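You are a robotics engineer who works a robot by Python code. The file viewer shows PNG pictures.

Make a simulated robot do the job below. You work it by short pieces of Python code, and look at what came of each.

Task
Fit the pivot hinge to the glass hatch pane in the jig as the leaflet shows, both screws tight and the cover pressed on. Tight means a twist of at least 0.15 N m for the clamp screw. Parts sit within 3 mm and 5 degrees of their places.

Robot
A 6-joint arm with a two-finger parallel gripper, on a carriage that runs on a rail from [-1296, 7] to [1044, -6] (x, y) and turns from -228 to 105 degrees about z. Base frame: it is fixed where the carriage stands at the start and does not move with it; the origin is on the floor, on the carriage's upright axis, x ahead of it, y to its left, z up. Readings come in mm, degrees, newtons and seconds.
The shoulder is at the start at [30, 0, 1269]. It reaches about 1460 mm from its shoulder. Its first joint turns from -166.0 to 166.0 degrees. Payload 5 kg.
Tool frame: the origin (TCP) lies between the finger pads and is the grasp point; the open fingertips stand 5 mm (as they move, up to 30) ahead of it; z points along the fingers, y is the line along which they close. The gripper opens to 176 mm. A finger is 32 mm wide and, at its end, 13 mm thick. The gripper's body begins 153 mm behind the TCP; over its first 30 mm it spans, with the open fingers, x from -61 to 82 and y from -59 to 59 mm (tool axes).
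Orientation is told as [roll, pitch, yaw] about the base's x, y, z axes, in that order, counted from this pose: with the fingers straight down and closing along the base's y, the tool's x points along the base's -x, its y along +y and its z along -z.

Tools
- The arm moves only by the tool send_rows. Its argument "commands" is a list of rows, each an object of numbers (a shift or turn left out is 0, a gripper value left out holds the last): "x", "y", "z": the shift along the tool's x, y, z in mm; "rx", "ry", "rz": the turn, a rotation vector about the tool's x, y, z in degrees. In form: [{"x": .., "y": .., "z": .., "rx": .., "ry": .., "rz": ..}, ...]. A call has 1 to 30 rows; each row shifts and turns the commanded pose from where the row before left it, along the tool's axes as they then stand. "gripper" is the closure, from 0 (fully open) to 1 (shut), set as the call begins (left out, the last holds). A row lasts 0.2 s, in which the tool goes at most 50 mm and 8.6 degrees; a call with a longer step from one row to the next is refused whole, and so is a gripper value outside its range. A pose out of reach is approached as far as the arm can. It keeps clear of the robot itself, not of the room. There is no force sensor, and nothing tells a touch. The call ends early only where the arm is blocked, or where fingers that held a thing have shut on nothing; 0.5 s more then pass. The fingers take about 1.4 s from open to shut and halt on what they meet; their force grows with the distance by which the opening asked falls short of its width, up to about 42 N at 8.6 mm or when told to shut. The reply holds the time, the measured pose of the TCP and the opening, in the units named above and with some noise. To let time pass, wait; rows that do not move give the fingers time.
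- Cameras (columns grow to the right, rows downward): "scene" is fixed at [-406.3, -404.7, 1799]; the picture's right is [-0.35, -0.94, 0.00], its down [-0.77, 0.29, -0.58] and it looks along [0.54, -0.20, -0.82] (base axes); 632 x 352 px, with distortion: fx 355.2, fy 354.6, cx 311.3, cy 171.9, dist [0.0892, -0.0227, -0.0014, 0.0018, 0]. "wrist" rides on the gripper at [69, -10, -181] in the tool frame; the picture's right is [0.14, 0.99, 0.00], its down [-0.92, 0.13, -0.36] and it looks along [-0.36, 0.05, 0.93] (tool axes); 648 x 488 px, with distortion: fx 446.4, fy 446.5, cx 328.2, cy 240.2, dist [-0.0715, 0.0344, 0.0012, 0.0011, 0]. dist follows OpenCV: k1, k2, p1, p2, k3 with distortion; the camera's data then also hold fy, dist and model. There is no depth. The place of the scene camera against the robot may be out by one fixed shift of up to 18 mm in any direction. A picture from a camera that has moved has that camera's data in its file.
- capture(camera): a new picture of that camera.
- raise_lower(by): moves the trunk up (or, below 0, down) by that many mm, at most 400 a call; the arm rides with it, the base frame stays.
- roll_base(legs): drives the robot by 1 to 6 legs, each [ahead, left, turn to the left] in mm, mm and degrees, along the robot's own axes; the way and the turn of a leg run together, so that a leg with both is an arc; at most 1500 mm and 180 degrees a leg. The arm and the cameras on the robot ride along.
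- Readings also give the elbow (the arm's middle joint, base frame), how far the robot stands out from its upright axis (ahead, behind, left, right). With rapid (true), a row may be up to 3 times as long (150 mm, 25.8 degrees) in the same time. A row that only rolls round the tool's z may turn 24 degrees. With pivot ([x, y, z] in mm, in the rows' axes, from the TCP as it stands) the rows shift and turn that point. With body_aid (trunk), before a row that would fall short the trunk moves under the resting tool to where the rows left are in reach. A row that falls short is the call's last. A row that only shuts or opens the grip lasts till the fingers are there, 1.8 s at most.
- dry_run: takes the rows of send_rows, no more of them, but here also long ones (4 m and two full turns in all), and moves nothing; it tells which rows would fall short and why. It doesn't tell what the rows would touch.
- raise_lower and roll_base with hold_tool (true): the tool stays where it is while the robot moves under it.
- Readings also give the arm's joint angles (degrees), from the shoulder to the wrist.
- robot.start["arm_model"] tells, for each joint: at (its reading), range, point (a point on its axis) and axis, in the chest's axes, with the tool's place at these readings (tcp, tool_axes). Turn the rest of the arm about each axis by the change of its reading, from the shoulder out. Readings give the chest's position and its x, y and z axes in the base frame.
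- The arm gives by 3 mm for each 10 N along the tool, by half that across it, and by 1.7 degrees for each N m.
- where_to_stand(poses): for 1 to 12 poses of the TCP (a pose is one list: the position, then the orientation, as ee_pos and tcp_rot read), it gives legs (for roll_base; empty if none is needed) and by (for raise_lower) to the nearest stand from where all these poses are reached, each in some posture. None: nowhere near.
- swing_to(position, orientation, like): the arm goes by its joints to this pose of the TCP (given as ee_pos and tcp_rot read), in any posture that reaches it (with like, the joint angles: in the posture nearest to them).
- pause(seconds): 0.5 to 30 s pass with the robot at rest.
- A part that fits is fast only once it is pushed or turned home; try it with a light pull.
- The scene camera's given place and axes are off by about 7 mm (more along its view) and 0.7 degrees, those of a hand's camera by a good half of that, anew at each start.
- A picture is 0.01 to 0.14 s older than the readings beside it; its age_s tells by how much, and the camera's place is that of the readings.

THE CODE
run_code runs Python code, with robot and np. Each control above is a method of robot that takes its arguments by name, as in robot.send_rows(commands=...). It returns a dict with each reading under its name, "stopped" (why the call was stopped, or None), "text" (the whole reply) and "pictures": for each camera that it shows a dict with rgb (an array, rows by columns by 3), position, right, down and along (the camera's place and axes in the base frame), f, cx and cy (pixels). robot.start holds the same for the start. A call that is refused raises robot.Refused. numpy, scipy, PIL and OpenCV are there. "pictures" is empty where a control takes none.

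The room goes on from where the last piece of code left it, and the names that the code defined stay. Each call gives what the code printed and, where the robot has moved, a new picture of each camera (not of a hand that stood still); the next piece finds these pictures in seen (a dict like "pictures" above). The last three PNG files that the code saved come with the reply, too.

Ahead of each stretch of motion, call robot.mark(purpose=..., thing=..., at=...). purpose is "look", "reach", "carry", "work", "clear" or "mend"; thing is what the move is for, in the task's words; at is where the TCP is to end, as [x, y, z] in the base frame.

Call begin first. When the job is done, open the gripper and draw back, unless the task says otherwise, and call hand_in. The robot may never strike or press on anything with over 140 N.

Request:
begin()

```text
The code runs in /workdir/runs/start0.
clock: 0.0
ee_pos: [620.3, -282.4, 1162.3]
tcp_rot: [0.0, -0.1, -0.1]
grip_width: 176.1
joint angles: [25.6, 26.0, 0.0, 115.3, 0.0, 38.8, -25.6]
elbow: [322.1, -137.5, 1831.4]
trunk travel left (down, up): [-236.0, 114.0]
robot x, y, heading: [-0.2, -2.6, -0.1]
stands out: [1275.0, 1526.0, 306.0, 402.0]
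chest position: [0.6, 0.1, 1270.4]
chest axes: [[1.0, 0.0, 0.0], [0.0, 1.0, 0.0], [0.0, 0.0, 1.0]]
at 0 s; pictures: scene, wrist
```

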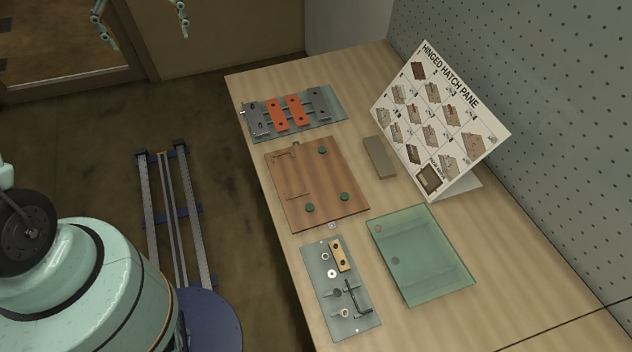

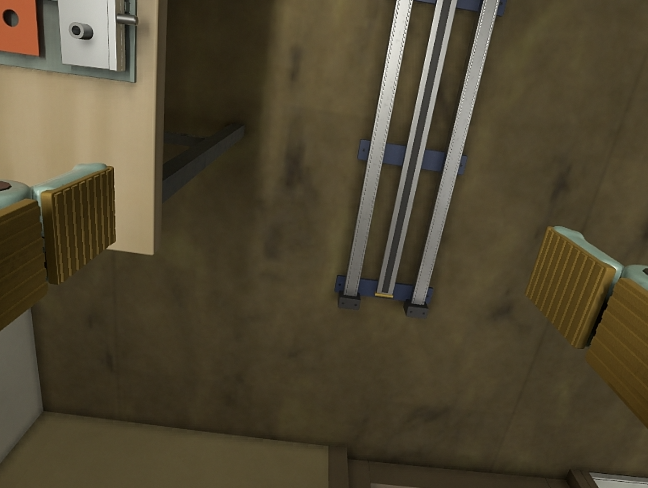

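```python
import cv2, json
from PIL import Image
s=robot.start
for k,v in s.items():
    if k!='pictures': print(k, v)
for c,p in s['pictures'].items():
    print(c,{k:(v if k!='rgb' else v.shape) for k,v in p.items()})
im=s['pictures']['scene']['rgb']
Image.fromarray(im).save('scene0.png')
def crop(im,x0,y0,x1,y1,k,name):
    c=cv2.resize(im[y0:y1,x0:x1],None,fx=k,fy=k,interpolation=cv2.INTER_CUBIC)
    Image.fromarray(c).save(name)
crop(im,360,30,520,210,6,'a.png')
crop(im,220,70,480,350,4,'b.png')
```

```text
stopped None
text clock: 0.0
ee_pos: [620.3, -282.4, 1162.3]
tcp_rot: [0.0, -0.1, -0.1]
grip_width: 176.1
joint angles: [25.6, 26.0, 0.0, 115.3, 0.0, 38.8, -25.6]
elbow: [322.1, -137.5, 1831.4]
trunk travel left (down, up): [-236.0, 114.0]
robot x, y, heading: [-0.2, -2.6, -0.1]
stands out: [1275.0, 1526.0, 306.0, 402.0]
chest position: [0.6, 0.1, 1270.4]
chest axes: [[1.0, 0.0, 0.0], [0.0, 1.0, 0.0], [0.0, 0.0, 1.0]]
clock 0.0
ee_pos [620.3, -282.4, 1162.3]
tcp_rot [0.0, -0.1, -0.1]
grip_width 176.1
joint angles [25.6, 26.0, 0.0, 115.3, 0.0, 38.8, -25.6]
elbow [322.1, -137.5, 1831.4]
trunk travel left (down, up) [-236.0, 114.0]
robot x, y, heading [-0.2, -2.6, -0.1]
stands out [1275.0, 1526.0, 306.0, 402.0]
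chest position [0.6, 0.1, 1270.4]
chest axes [[1.0, 0.0, 0.0], [0.0, 1.0, 0.0], [0.0, 0.0, 1.0]]
arm_model {'at': [25.56, 25.96, 0.0, 115.27, 0.0, 38.77, -25.55], 'range': [[-164.0, 164.0], [-84.0, 118.0], [0.0, 0.0], [2.0, 147.0], [-164.0, 164.0], [-115.0, 115.0], [-172.0, 172.0]], 'point': [[30.0, 0.0, -178.0], [30.0, 0.0, 0.0], [107.0, -36.8, 175.2], [323.1, -140.1, 564.3], [439.8, -195.9, 475.1], [620.5, -282.3, 225.7], [620.5, -282.3, 155.7]], 'axis': [[0.0, 0.0, -1.0], [0.4314, 0.9022, 0.0], [0.0, 0.0, 0.0], [0.4314, 0.9022, 0.0], [0.5649, -0.2701, -0.7797], [0.4314, 0.9022, 0.0], [0.0, 0.0, -1.0]], 'slides': [False, False, False, False, False, False, False], 'tcp': [620.5, -282.3, -107.3], 'tool_axes': [[-1.0, 0.0, 0.0], [0.0, 1.0, 0.0], [0.0, 0.0, -1.0]]}
scene {'position': array([-406.3, -404.7, 1799. ]), 'right': array([-0.3504, -0.9366,  0.    ]), 'down': array([-0.7662,  0.2866, -0.5751]), 'along': array([ 0.5386, -0.2015, -0.8181]), 'f': 355.2, 'cx': 311.3, 'cy': 171.9, 'fy': 354.6, 'dist': array([ 0.0892, -0.0227, -0.0014,  0.0018,  0.    ]), 'model': 'radial', 'age_s': 0.045, 'rgb': (352, 632, 3)}
wrist {'position': array([ 551.9, -291.9, 1342.6]), 'right': array([-1.396e-01,  9.902e-01, -4.000e-04]), 'down': array([0.9229, 0.1303, 0.3624]), 'along': array([ 0.3589,  0.0503, -0.932 ]), 'f': 446.4, 'cx': 328.2, 'cy': 240.2, 'fy': 446.5, 'dist': array([-0.0715,  0.0344,  0.0012,  0.0011,  0.    ]), 'model': 'radial', 'age_s': 0.041, 'rgb': (488, 648, 3)}
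at 0 s; pictures: scene0.png, a.png, b.png
```

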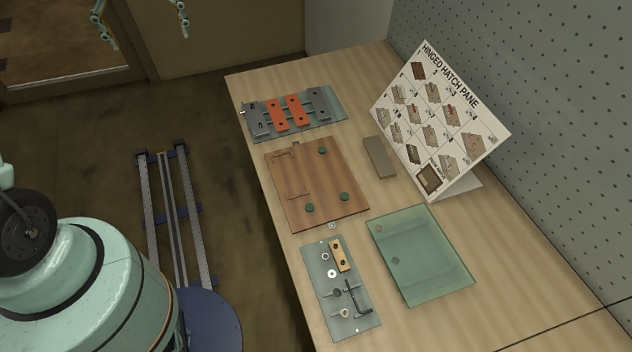

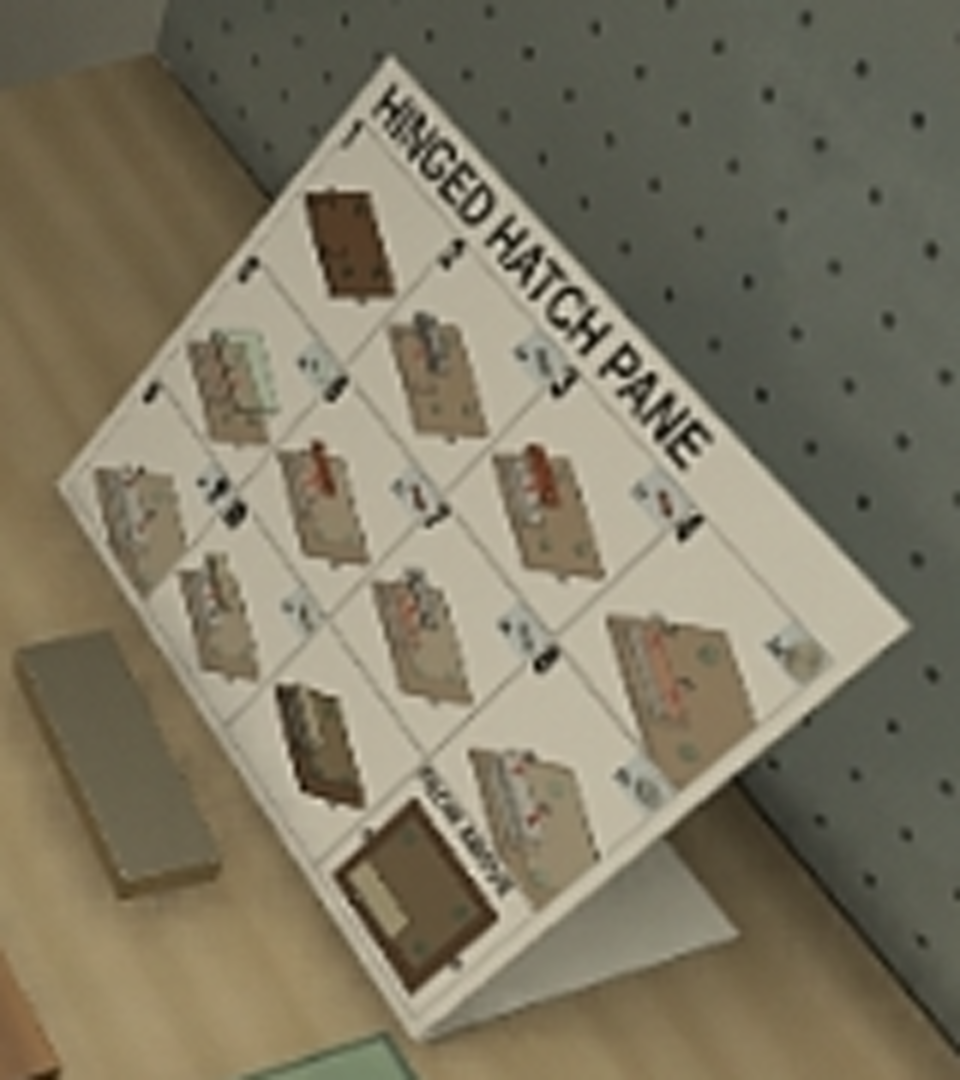

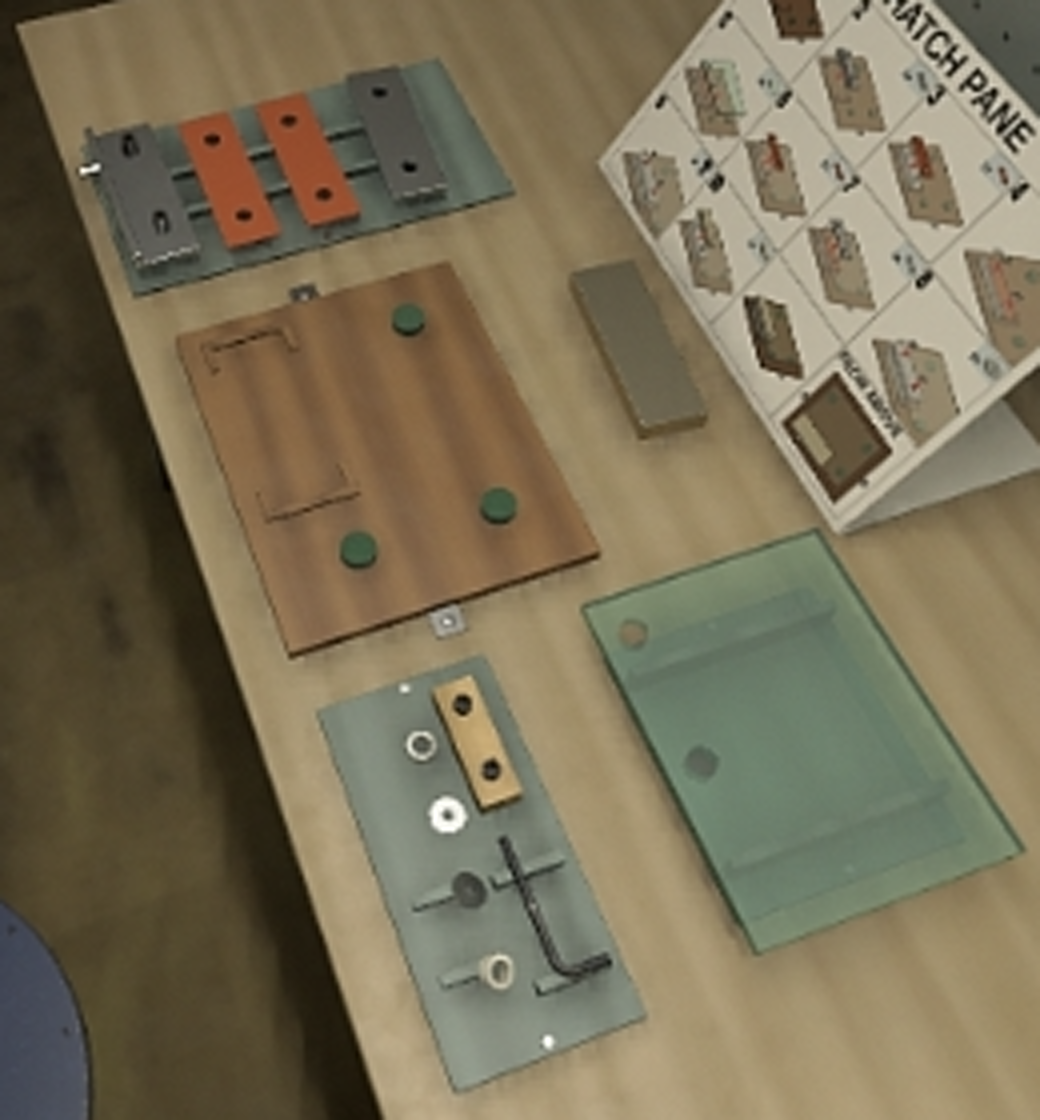

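```python
from scipy.spatial.transform import Rotation as Rot
np.set_printoptions(precision=2,suppress=True,linewidth=160)
def Kof(p): return np.array([[p['f'],0,p['cx']],[0,p.get('fy',p['f']),p['cy']],[0,0,1.]])
def Rc(p): return np.array([p['right'],p['down'],p['along']]).T
def ray(p,uv):
    n=cv2.undistortPointsIter(np.array([[uv]],float),Kof(p),np.array(p['dist'],float),None,None,(3,50,1e-9))[0,0]
    d=Rc(p)@np.array([n[0],n[1],1]); return np.array(p['position'],float),d/np.linalg.norm(d)
def onz(p,uv,z):
    o,d=ray(p,uv); return o+d*(z-o[2])/d[2]
def proj(p,X):
    X=np.atleast_2d(np.array(X,float)); c=(X-p['position'])@Rc(p)
    x=c[:,0]/c[:,2];y=c[:,1]/c[:,2];k1,k2,p1,p2,k3=p['dist'];r2=x*x+y*y
    g=1+k1*r2+k2*r2*r2+k3*r2**3
    xd=x*g+2*p1*x*y+p2*(r2+2*x*x); yd=y*g+p1*(r2+2*y*y)+2*p2*x*y
    return np.stack([p['f']*xd+p['cx'],p['fy']*yd+p['cy']],1)
def tri(obs):
    A=np.zeros((3,3));b=np.zeros(3);rs=[ray(p,uv) for p,uv in obs]
    for o,d in rs:
        M=np.eye(3)-np.outer(d,d);A+=M;b+=M@o
    X=np.linalg.solve(A,b)
    return X,np.array([np.linalg.norm(np.cross(X-o,d)) for o,d in rs])
S0=s['pictures']['scene'];W0=s['pictures']['wrist']
print(tri([(S0,(224.3,75.5)),(W0,(154,254))]))
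print(tri([(S0,(273,104.5)),(W0,(11,18))]))
# average several stills
def avg(cam,n=8):
    ps=[robot.capture(camera=cam)['pictures'][cam] for i in range(n)]
    p=dict(ps[-1]); p['rgb']=np.clip(np.mean([q['rgb'].astype(float) for q in ps],0)+.5,0,255).astype(np.uint8)
    for k in ['position','right','down','along']: p[k]=np.mean([q[k] for q in ps],0)
    return p
import time
t=time.time();S1=avg('scene',12);print(time.time()-t)
r=robot.capture(camera='wrist');print(r['text'])
crop(S1['rgb'],290,225,400,350,8,'a.png')
crop(S1['rgb'],230,75,400,240,6,'b.png')
crop(W0['rgb'],0,0,170,110,6,'c.png')
```

```text
(array([ 796.06, -478.26,  836.19]), array([1.2, 1.2]))
(array([ 544.47, -610.13,  865.11]), array([1.38, 1.38]))
4.659578800201416
taken
at 0 s; pictures: a.png, b.png, c.png
```

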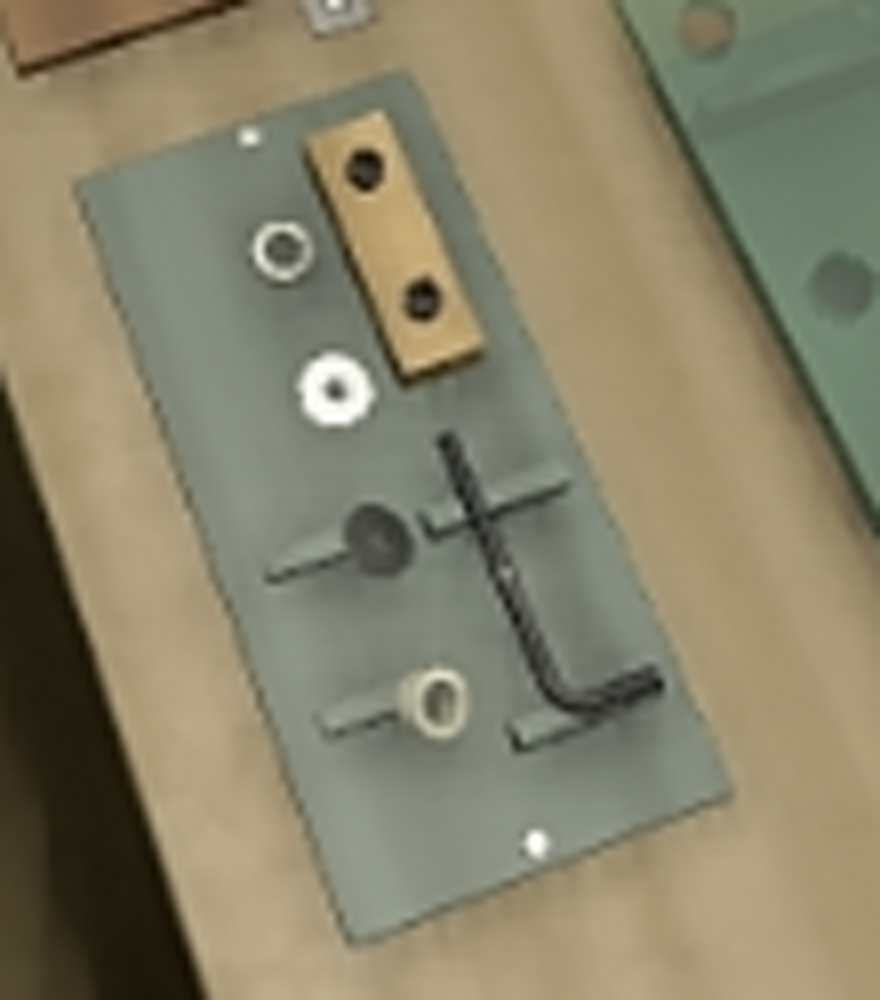

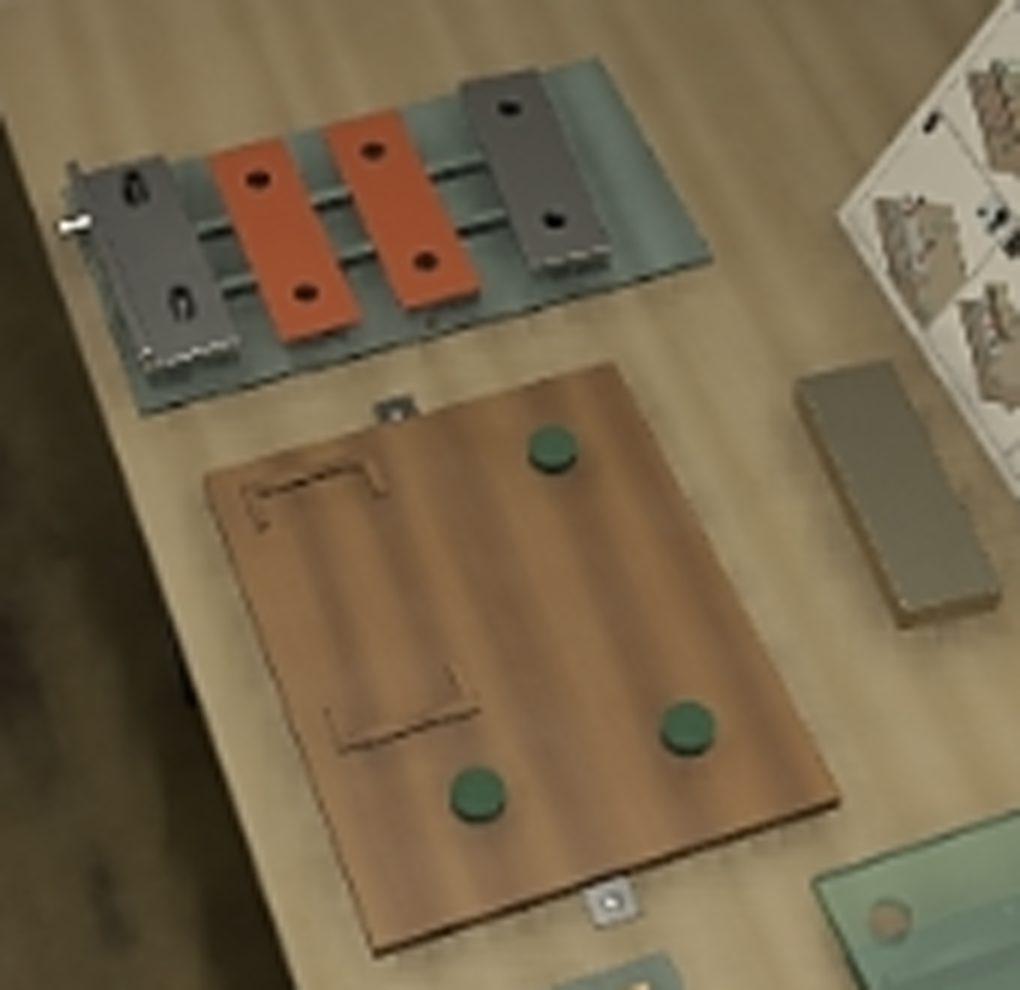

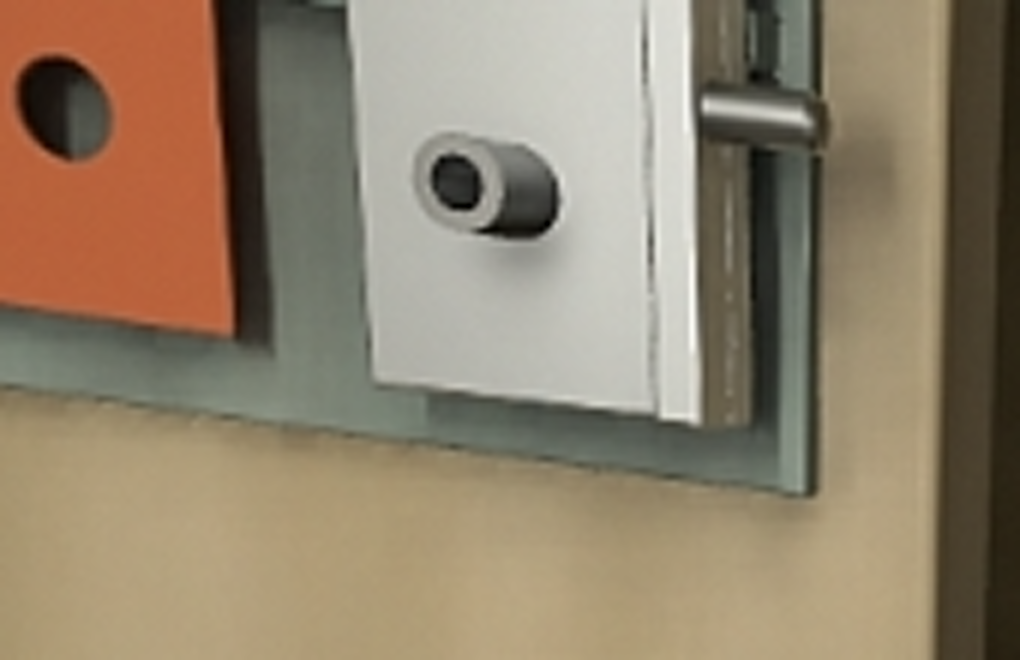

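```python
ZT=840
for n,uv,z in [('jig c1',(264.5,154),850),('jig c2',(332,135.5),850),('jig c3',(370,208),850),('jig c4',(292,233),850),
 ('body',(256,118),860),('g1',(277,115),860),('g2',(297,110),860),('plate',(319,102),860),('cover',(380,156),855),
 ('pane1',(365.5,221.5),865),('pane2',(424.5,202.5),865),('pane3',(476,282),865),('pane4',(409,308),865),
 ('ring',(325,256),850),('washer',(332,273.5),850),('dark',(337,292.5),860),('beige',(344.5,313),860),('keyend',(345.5,279),860),('keyb',(361,314),860),('keys',(372.5,310),860),
 ('s1',(335.5,246),870),('s2',(342.5,262.5),870),('leaf bl',(369.5,110.5),840),('leaf br',(429.5,203),840),('leaf back',(483,185),840)]:
    print(n,onz(S1,uv,z))
bl=onz(S1,(369.5,110.5),840);br=onz(S1,(429.5,203),840)
u=(br-bl)/np.linalg.norm(br-bl)
for P,uv in [(bl,(425,39)),(br,(511.5,134))]:
    o,d=ray(S1,uv); t=((P-o)@u)/(d@u); print(o+t*d)
H=cv2.getPerspectiveTransform(np.float32([[425,39],[511.5,134],[429.5,203],[369.5,110.5]]),np.float32([[0,0],[1200,0],[1200,1000],[0,1000]]))
Image.fromarray(cv2.warpPerspective(S1['rgb'],H,(1200,1000),flags=cv2.INTER_CUBIC)).save('a.png')
def ortho(p,z,x0,x1,y0,y1,k):
    # image: right=-x , down=+y (as seen from the robot)
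    xs=np.arange(x1,x0,-1/k);ys=np.arange(y0,y1,1/k)
    X,Y=np.meshgrid(xs,ys);uv=proj(p,np.stack([X.ravel(),Y.ravel(),np.full(X.size,z)],1)).reshape(*X.shape,2).astype(np.float32)
    return cv2.remap(p['rgb'],uv[...,0],uv[...,1],cv2.INTER_CUBIC)
Image.fromarray(ortho(S1,850,-300,700,-1150,-450,1.3)).save('b.png')
```

```text
jig c1 [ 343.3  -516.15  850.  ]
jig c2 [ 339.63 -761.37  850.  ]
jig c3 [  30.23 -758.3   850.  ]
jig c4 [  34.41 -509.62  850.  ]
body [ 504.24 -532.57  860.  ]
g1 [ 492.27 -607.87  860.  ]
g2 [ 490.76 -684.18  860.  ]
plate [ 501.03 -774.73  860.  ]
cover [ 195.64 -874.76  855.  ]
pane1 [ -12.67 -720.63  865.  ]
pane2 [ -15.87 -913.3   865.  ]
pane3 [-267.08 -910.71  865.  ]
pane4 [-266.46 -716.96  865.  ]
ring [ -63.86 -573.5   850.  ]
washer [-116.11 -572.86  850.  ]
dark [-169.38 -564.15  860.  ]
beige [-221.68 -562.09  860.  ]
keyend [-145.09 -598.93  860.  ]
keyb [-237.91 -599.7   860.  ]
keys [-239.2 -630.8  860. ]
s1 [ -54.35 -608.07  870.  ]
s2 [-104.39 -607.35  870.  ]
leaf bl [ 411.65 -942.45  840.  ]
leaf br [ -12.2  -940.15  840.  ]
leaf back [  -12.23 -1129.63   840.  ]
[  410.82 -1094.99  1099.86]
[  -13.02 -1091.84  1098.71]
at 0 s; pictures: a.png, b.png
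```

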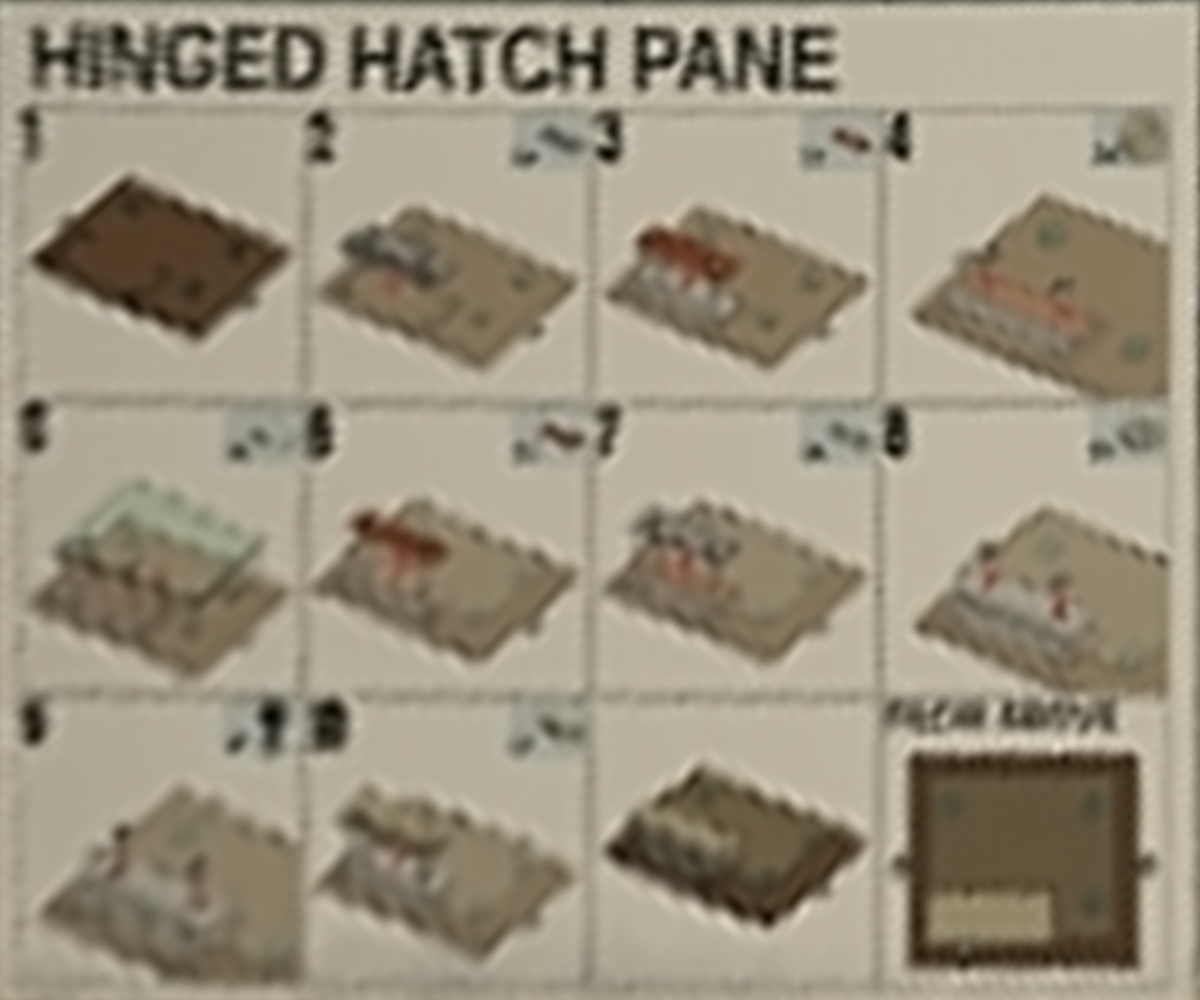

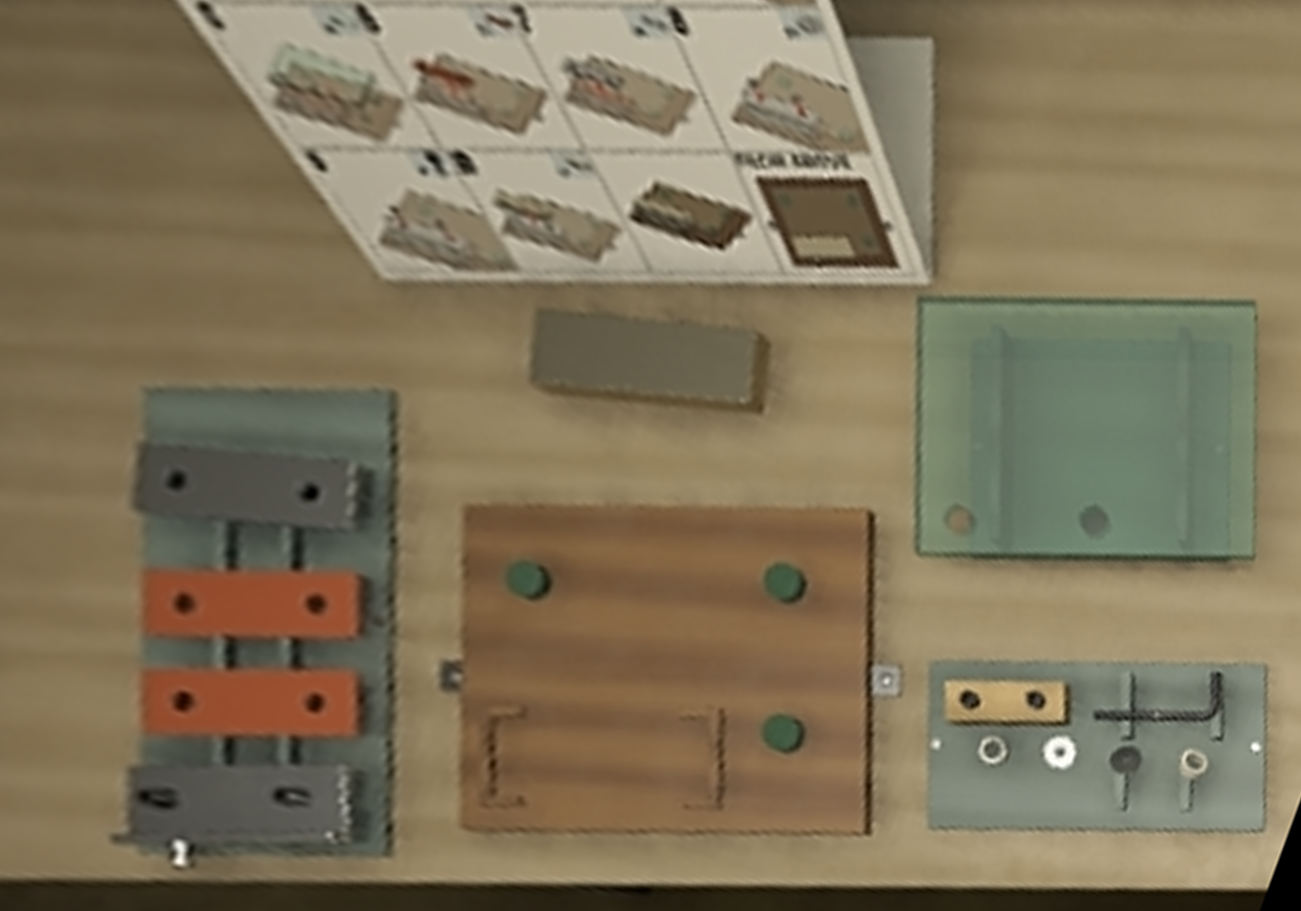

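```python
from scipy.spatial.transform import Slerp
import pickle
R0=np.diag([-1.,1,-1])
def RPY(r,p,y): return Rot.from_euler('xyz',[r,p,y],degrees=True).as_matrix()@R0
def toRPY(R): return Rot.from_matrix(R@R0).as_euler('xyz',degrees=True)
def RV(v): return Rot.from_rotvec(np.radians(v)).as_matrix()
ps=[robot.capture(camera='wrist') for i in range(5)]
print(ps[0].keys())
for q in ps:
    w=q['pictures']['wrist'];print(w['position'],np.round(w['right']*1000,1),np.round(w['along']*1000,1),w['age_s'])
print(np.std([q['pictures']['wrist']['rgb'].astype(float) for q in ps],0).mean())
Rt=RPY(*s['tcp_rot']);print(Rt.T@(W0['position']-np.array(s['ee_pos'])),(Rt.T@Rc(W0))*1000)
print([m for m in dir(robot) if not m.startswith('_')])
print(robot.dry_run(commands=[{'x':140,'y':-360,'z':150}])['text'])
```

```text
dict_keys(['stopped', 'text', 'taken', 'pictures'])
[ 551.9 -291.9 1342.6] [-139.6  990.2   -0.4] [ 358.9   50.3 -932. ] 0.041
[ 551.9 -291.9 1342.6] [-139.6  990.2   -0.4] [ 358.9   50.3 -932. ] 0.041
[ 551.9 -291.9 1342.6] [-139.6  990.2   -0.4] [ 358.9   50.3 -932. ] 0.041
[ 551.9 -291.9 1342.6] [-139.6  990.2   -0.4] [ 358.9   50.3 -932. ] 0.041
[ 551.9 -291.9 1342.6] [-139.6  990.2   -0.4] [ 358.9   50.3 -932. ] 0.041
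3.2936337211290256
[  68.07   -9.62 -180.42] [[ 141.33 -923.3  -357.18]
 [ 989.95  131.91   50.93]
 [   0.15 -360.79  932.62]]
['Refused', 'start']
every row is in reach
at 0 s; pictures: scene, wrist
```

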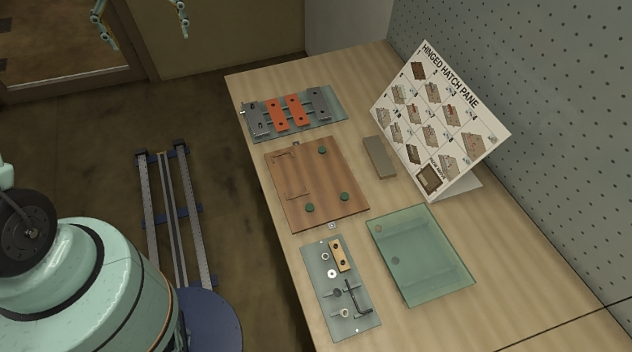

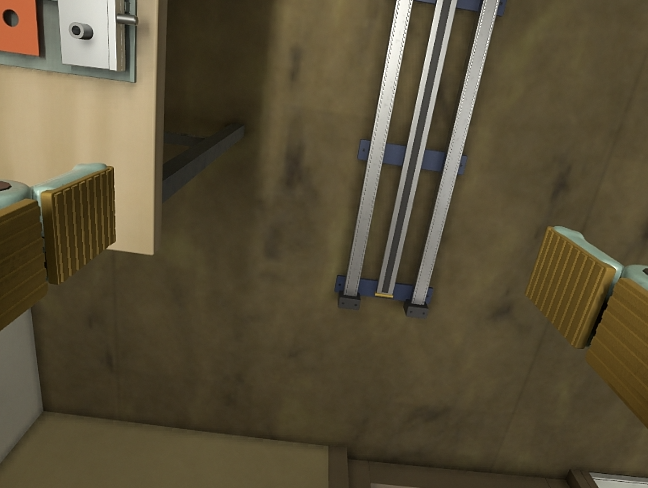

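```python
CMD=[np.array([620.5,-282.3,1161.8]),R0.copy()]
CAM_t=np.array([68.6,-9.6,-180.8]); CAM_R=Rot.from_matrix(R0.T@Rc(W0)).as_matrix()
def toolpose(p):
    R=Rot.from_matrix(Rc(p)).as_matrix()@CAM_R.T
    return np.array(p['position'])-R@CAM_t,R
def interp(A,B,t):
    rv=Rot.from_matrix(A[1].T@B[1]).as_rotvec()
    return [A[0]+(B[0]-A[0])*t, A[1]@Rot.from_rotvec(rv*t).as_matrix()]
def ang(Ra,Rb): return np.degrees(Rot.from_matrix(Ra.T@Rb).magnitude())
def plan(wps,v=40,w=7.5,blend=0,start=None,ease=True):
    # wps: list of (p,R); corners rounded by blend mm; eased ends
    P=[start or CMD]+[[np.array(p,float),np.array(R)] for p,R in wps]
    dense=[P[0]]
    for i in range(1,len(P)):
        A,B=P[i-1],P[i]
        if i<len(P)-1 and blend>0:
            C=P[i+1];l1=np.linalg.norm(B[0]-A[0]);l2=np.linalg.norm(C[0]-B[0])
            a=interp(B,A,min(.5,blend/max(l1,1e-6)));c=interp(B,C,min(.5,blend/max(l2,1e-6)))
            st=dense[-1];dense+=[interp(st,a,t) for t in np.linspace(0,1,20)[1:]]
            dense+=[interp(interp(a,B,t),interp(B,c,t),t) for t in np.linspace(0,1,20)[1:]]
        else:
            st=dense[-1];dense+=[interp(st,B,t) for t in np.linspace(0,1,20)[1:]]
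    d=[max(np.linalg.norm(b[0]-a[0])/v,ang(a[1],b[1])/w,1e-9) for a,b in zip(dense,dense[1:])]
    c=np.r_[0,np.cumsum(d)];L=c[-1]
    n=max(1,int(np.ceil(L-1e-6)))
    while True:
        wt=np.array([min(1,(i+1)/2.2,(n-i)/2.8) for i in range(n)]) if ease else np.ones(n)
        if wt.sum()>=L-1e-6: break
        n+=1
    ss=np.cumsum(wt)/wt.sum()*L;out=[]
    for x in ss:
        j=min(max(np.searchsorted(c,x)-1,0),len(d)-1);out.append(interp(dense[j],dense[j+1],min(1,(x-c[j])/d[j])))
    out[-1]=P[-1]
    return out
def torows(poses,start=None):
    rows=[];A=start or CMD
    for B in poses:
        t=A[1].T@(B[0]-A[0]);rv=np.degrees(Rot.from_matrix(A[1].T@B[1]).as_rotvec())
        rows.append(dict(zip(['x','y','z','rx','ry','rz'],[float(x) for x in np.r_[t,rv]])));A=B
    return rows
LAST=None;LOG=[]
def report(r):
    global LAST,MEAS
    LAST=r
    w=r['pictures'].get('wrist') or robot.capture(camera='wrist')['pictures']['wrist']
    p,R=toolpose(w);MEAS=[p,R]
    print('t',r['clock'],'stop',r['stopped'],'grip',r['grip_width'],'| cmd',CMD[0],toRPY(CMD[1]),'| cam-cmd',p-CMD[0],np.degrees(Rot.from_matrix(R@CMD[1].T).as_rotvec()),'| ee-cmd',np.array(r['ee_pos'])-CMD[0],'| j',r['joint angles'])
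    LOG.append((CMD[0].copy(),CMD[1].copy(),p,R,{k:v for k,v in r.items() if k!='pictures'}))
def run(poses,width=None):
    global CMD
    for i in range(0,len(poses),30):
        ch=poses[i:i+30];rows=torows(ch)
        kw={}
        if width is not None and i==0: rows[0]['gripper']=float(np.clip(1-width/176,0,1))
        r=robot.send_rows(commands=rows,**kw);CMD=[ch[-1][0].copy(),ch[-1][1].copy()];report(r)
        if r['stopped']: print(r['text']);break
    return r
def go(wps,width=None,**k): return run(plan(wps,**k),width)
V={'start':W0}
def snap(name,n=6):
    p=avg('wrist',n);p['cmd']=[CMD[0].copy(),CMD[1].copy()];p['grip']=LAST['grip_width'];V[name]=p
    pickle.dump(V,open('V.pkl','wb'));return p
def show(p,k=2,name='a.png'): crop(p['rgb'],0,0,p['rgb'].shape[1],p['rgb'].shape[0],k,name)
robot.mark(purpose='look',thing='hinge parts and leaflet',at=[470,-600,1020])
r=go([((470,-600,1020),RPY(0,0,-25))])
print(r['text'])
show(snap('A'))
```

```text
t 2.9 stop None grip 176.1 | cmd [ 470. -600. 1020.] [  0.   0. -25.] | cam-cmd [ 0.08 -0.05  2.58] [ 0.54  0.03 -0.15] | ee-cmd [1.9 0.7 2.1] | j [53.9, 41.0, 0.0, 107.0, 0.6, 32.4, -29.3]
clock: 2.9
ee_pos: [471.9, -599.3, 1022.1]
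tcp_rot: [0.5, 0.2, -25.1]
grip_width: 176.1
joint angles: [53.9, 41.0, 0.0, 107.0, 0.6, 32.4, -29.3]
elbow: [300.2, -371.1, 1730.4]
joints allow a turn about the tool's z of: [200.0, -140.0]
trunk travel left (down, up): [-236.0, 114.0]
robot x, y, heading: [-0.2, -2.6, -0.1]
stands out: [1275.0, 1526.0, 307.0, 714.0]
chest position: [0.5, 0.3, 1270.4]
chest axes: [[1.0, 0.0001, 0.0001], [-0.0001, 1.0, -0.0002], [-0.0001, 0.0002, 1.0]]
at 3 s; pictures: scene, wrist, a.png
```

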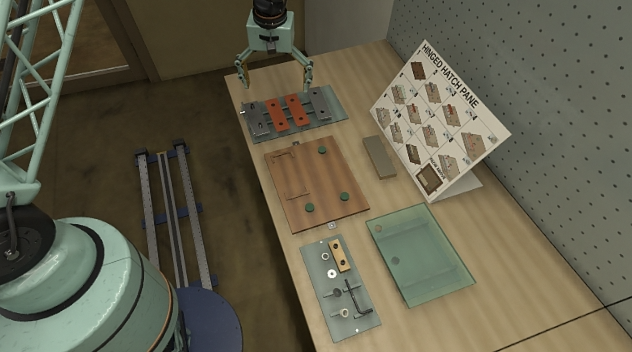

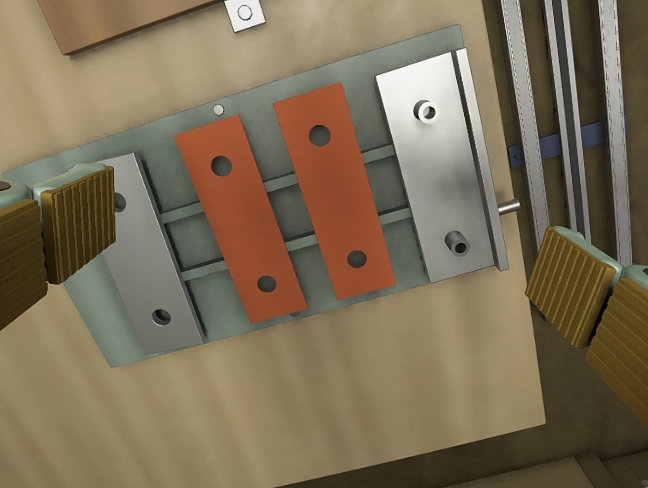

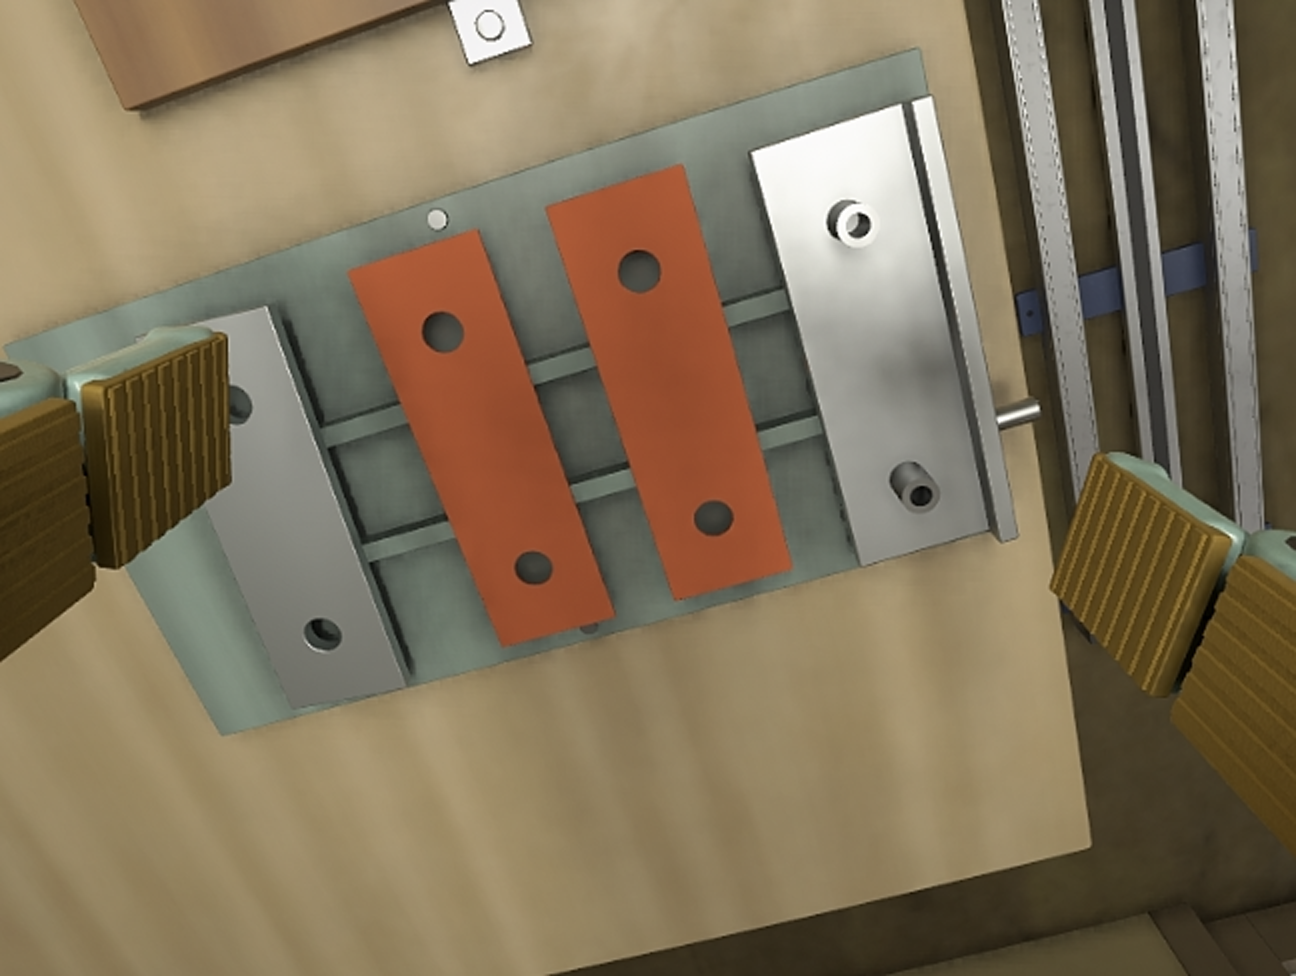

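```python
robot.mark(purpose='look',thing='jig and leaflet',at=[260,-690,1030])
r=go([((260,-690,1030),RPY(0,0,-85))])
print(r['text'])
show(snap('B'))
```

```text
t 5.5 stop None grip 176.1 | cmd [ 260. -690. 1030.] [  0.   0. -85.] | cam-cmd [2.44 0.08 0.51] [ 0.1  -0.12 -0.16] | ee-cmd [0.7 0.3 0.1] | j [71.5, 39.3, 0.0, 109.6, 0.3, 31.2, 13.4]
clock: 5.5
ee_pos: [260.7, -689.7, 1030.1]
tcp_rot: [0.1, 0.1, -85.1]
grip_width: 176.1
joint angles: [71.5, 39.3, 0.0, 109.6, 0.3, 31.2, 13.4]
elbow: [171.2, -421.3, 1744.7]
joints allow a turn about the tool's z of: [160.0, -180.0]
trunk travel left (down, up): [-236.0, 114.0]
robot x, y, heading: [-0.2, -2.6, -0.1]
stands out: [1275.0, 1526.0, 306.0, 758.0]
chest position: [0.6, 0.0, 1270.4]
chest axes: [[1.0, 0.0001, 0.0], [-0.0001, 1.0, 0.0001], [0.0, -0.0001, 1.0]]
at 5 s; pictures: scene, wrist, a.png
```

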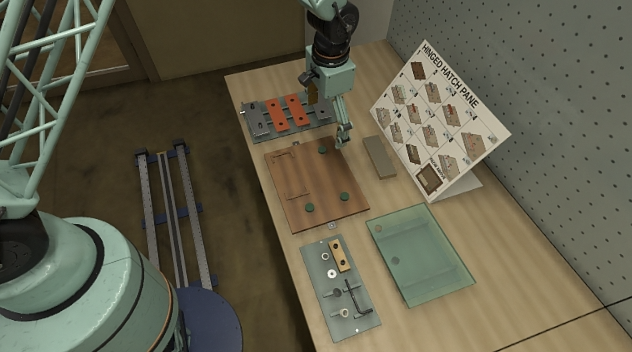

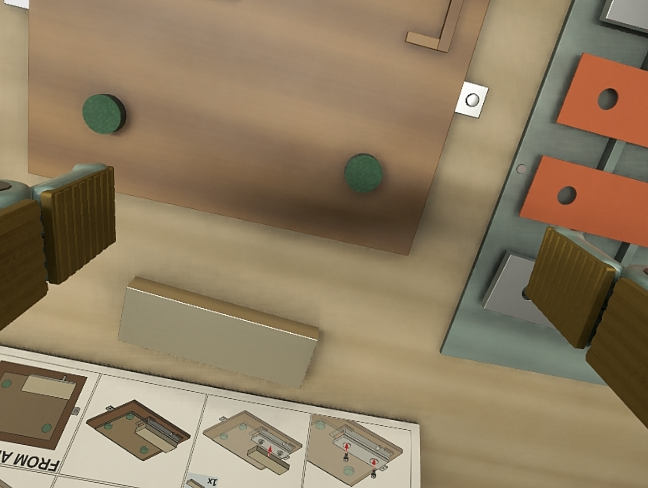

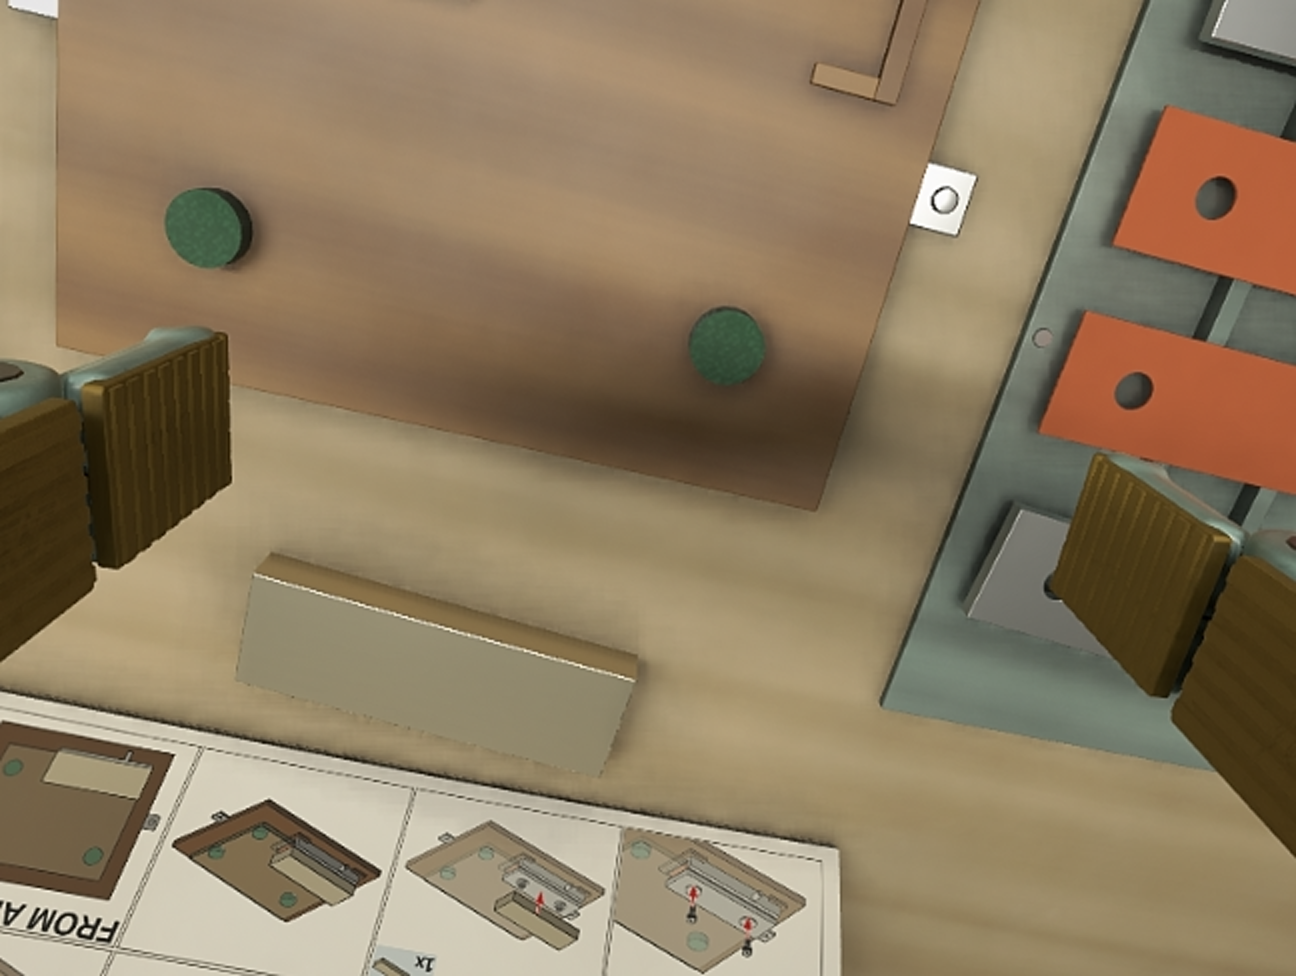

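```python
AM=s['arm_model']
def FK(j,chest=(0,0,1269.)):
    T=np.eye(4)
    for a,p,q0,q in zip(AM['axis'],AM['point'],AM['at'],j):
        a=np.array(a,float)
        if np.linalg.norm(a)<.5: continue
        R=RV(a/np.linalg.norm(a)*(q-q0));M=np.eye(4);M[:3,:3]=R;M[:3,3]=np.array(p)-R@p;T=T@M
    return T[:3,:3]@AM['tcp']+T[:3,3]+chest, T[:3,:3]@R0
Rl=RV([-31,0,0])@RPY(0,0,-96)
camp=np.array([200,-745,1180.])
tp=camp-Rl@CAM_t; print(tp,Rl@CAM_R[:,2])
robot.mark(purpose='look',thing='leaflet',at=tp.round().tolist())
r=go([(tp,Rl)])
for l in LOG:
    p,R=FK(l[4]['joint angles']);print('fk-cmd',p-l[0],'cam',l[2]-l[0],'ee',l[4]['ee_pos']-l[0])
p=snap('C',10)
Image.fromarray(cv2.resize(p['rgb'][::-1,::-1],None,fx=2.5,fy=2.5,interpolation=cv2.INTER_CUBIC)).save('a.png')
```

```text
[ 202.38 -897.46 1060.68] [ 0.01 -0.79 -0.61]
t 7.9 stop None grip 176.1 | cmd [ 202.38 -897.46 1060.68] [  3.59 -30.81 -96.99] | cam-cmd [ 0.92  2.4  -0.56] [ 0.14 -0.33  0.12] | ee-cmd [ 0.92  1.46 -0.38] | j [76.7, 41.5, 0.0, 107.4, -81.5, 6.5, 98.9]
fk-cmd [ 0.72 -1.02  1.58] cam [ 0.08 -0.05  2.58] ee [1.9 0.7 2.1]
fk-cmd [1.71 0.68 0.55] cam [2.44 0.08 0.51] ee [0.7 0.3 0.1]
fk-cmd [ 1.25  1.58 -0.8 ] cam [ 0.92  2.4  -0.56] ee [ 0.92  1.46 -0.38]
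at 8 s; pictures: scene, wrist, a.png
```

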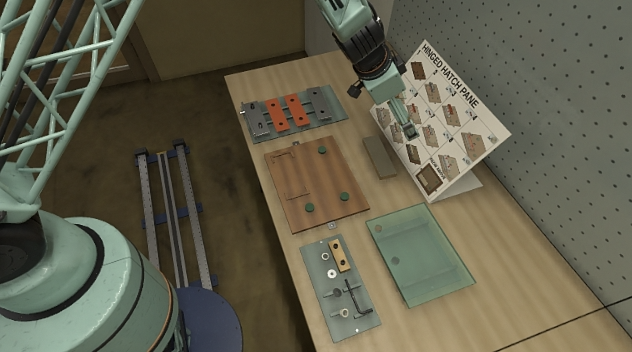

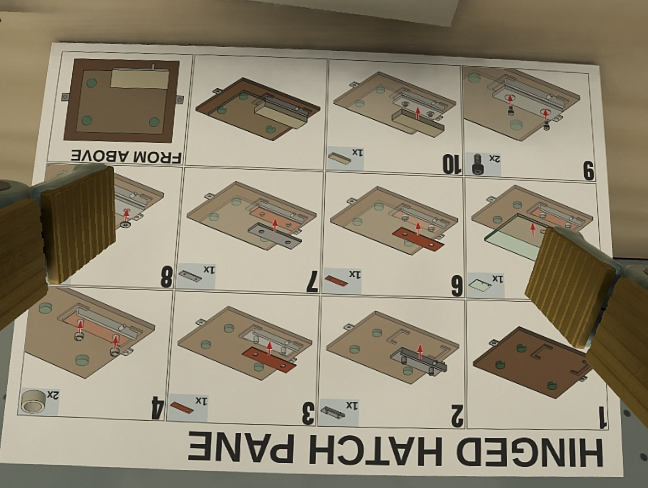

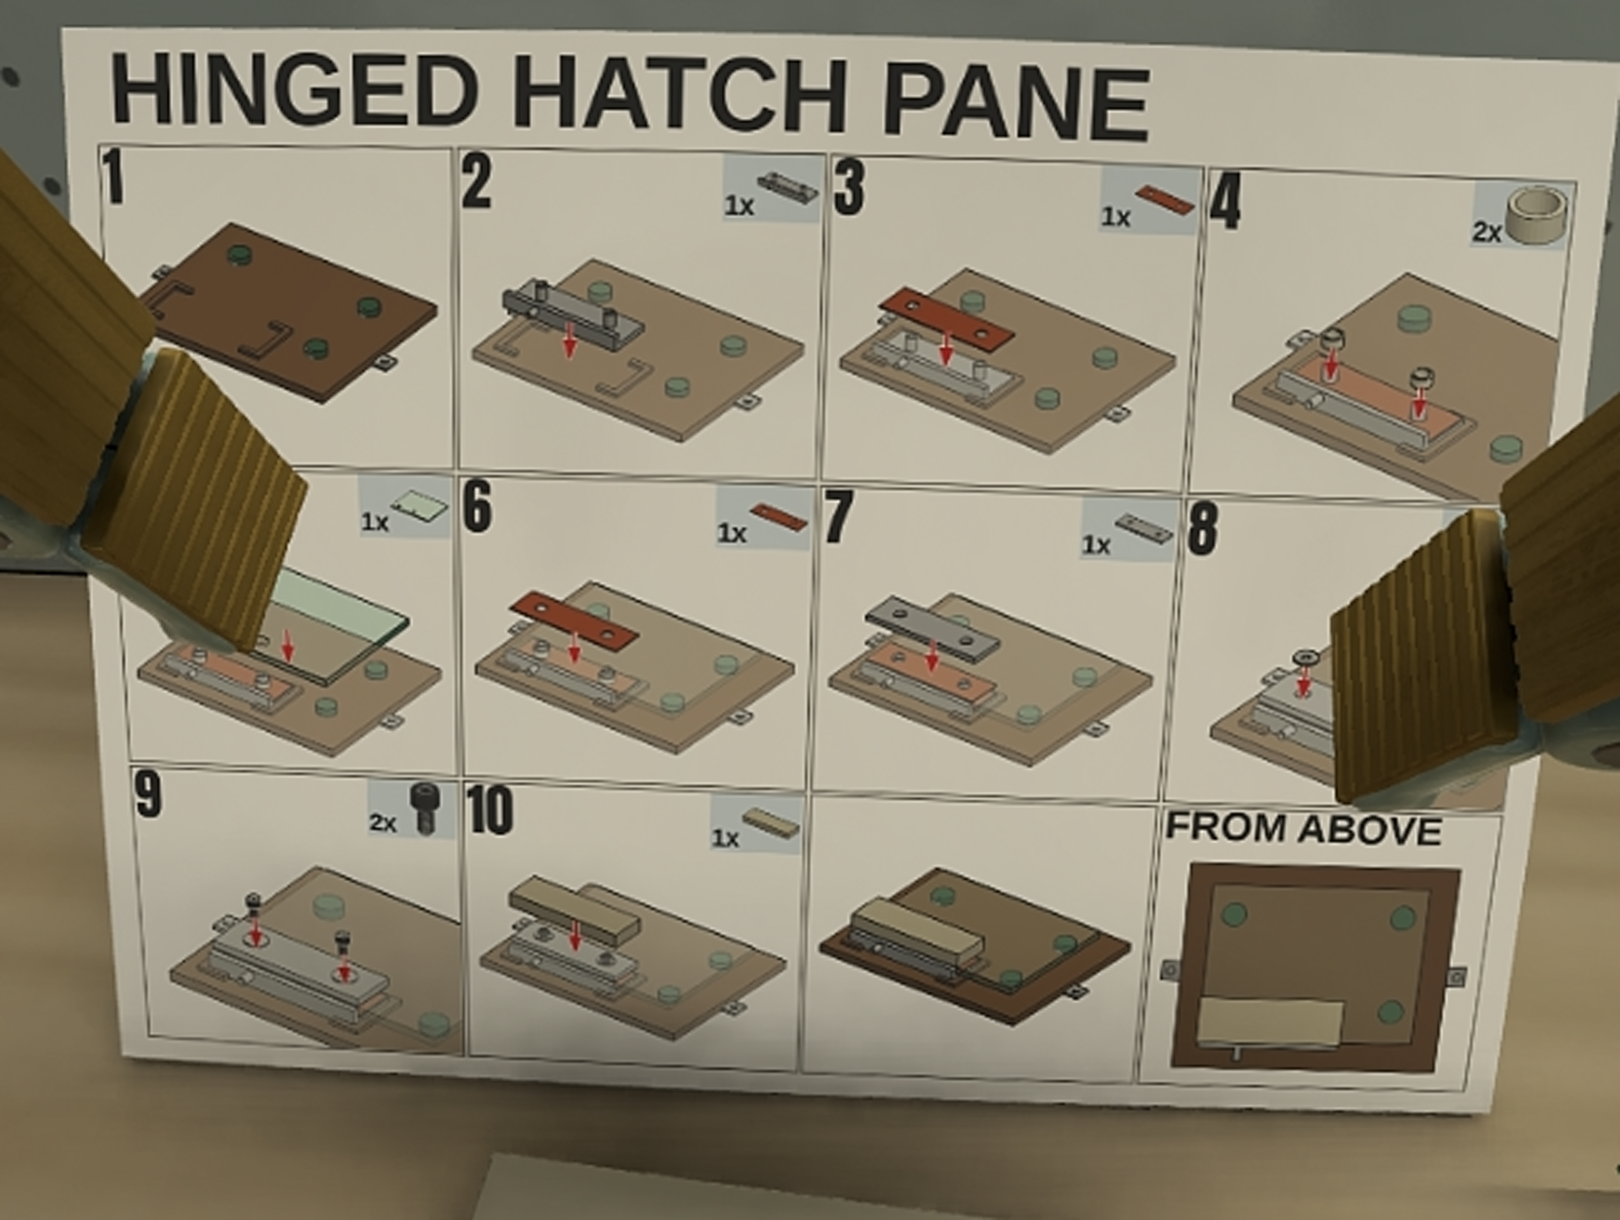

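```python
im=V['C']['rgb'][::-1,::-1]
crop(im,180,95,635,205,4,'a.png')
crop(im,50,215,480,420,4,'b.png')
crop(im,450,320,610,445,7,'c.png')
```

```text
at 8 s; pictures: a.png, b.png, c.png
```

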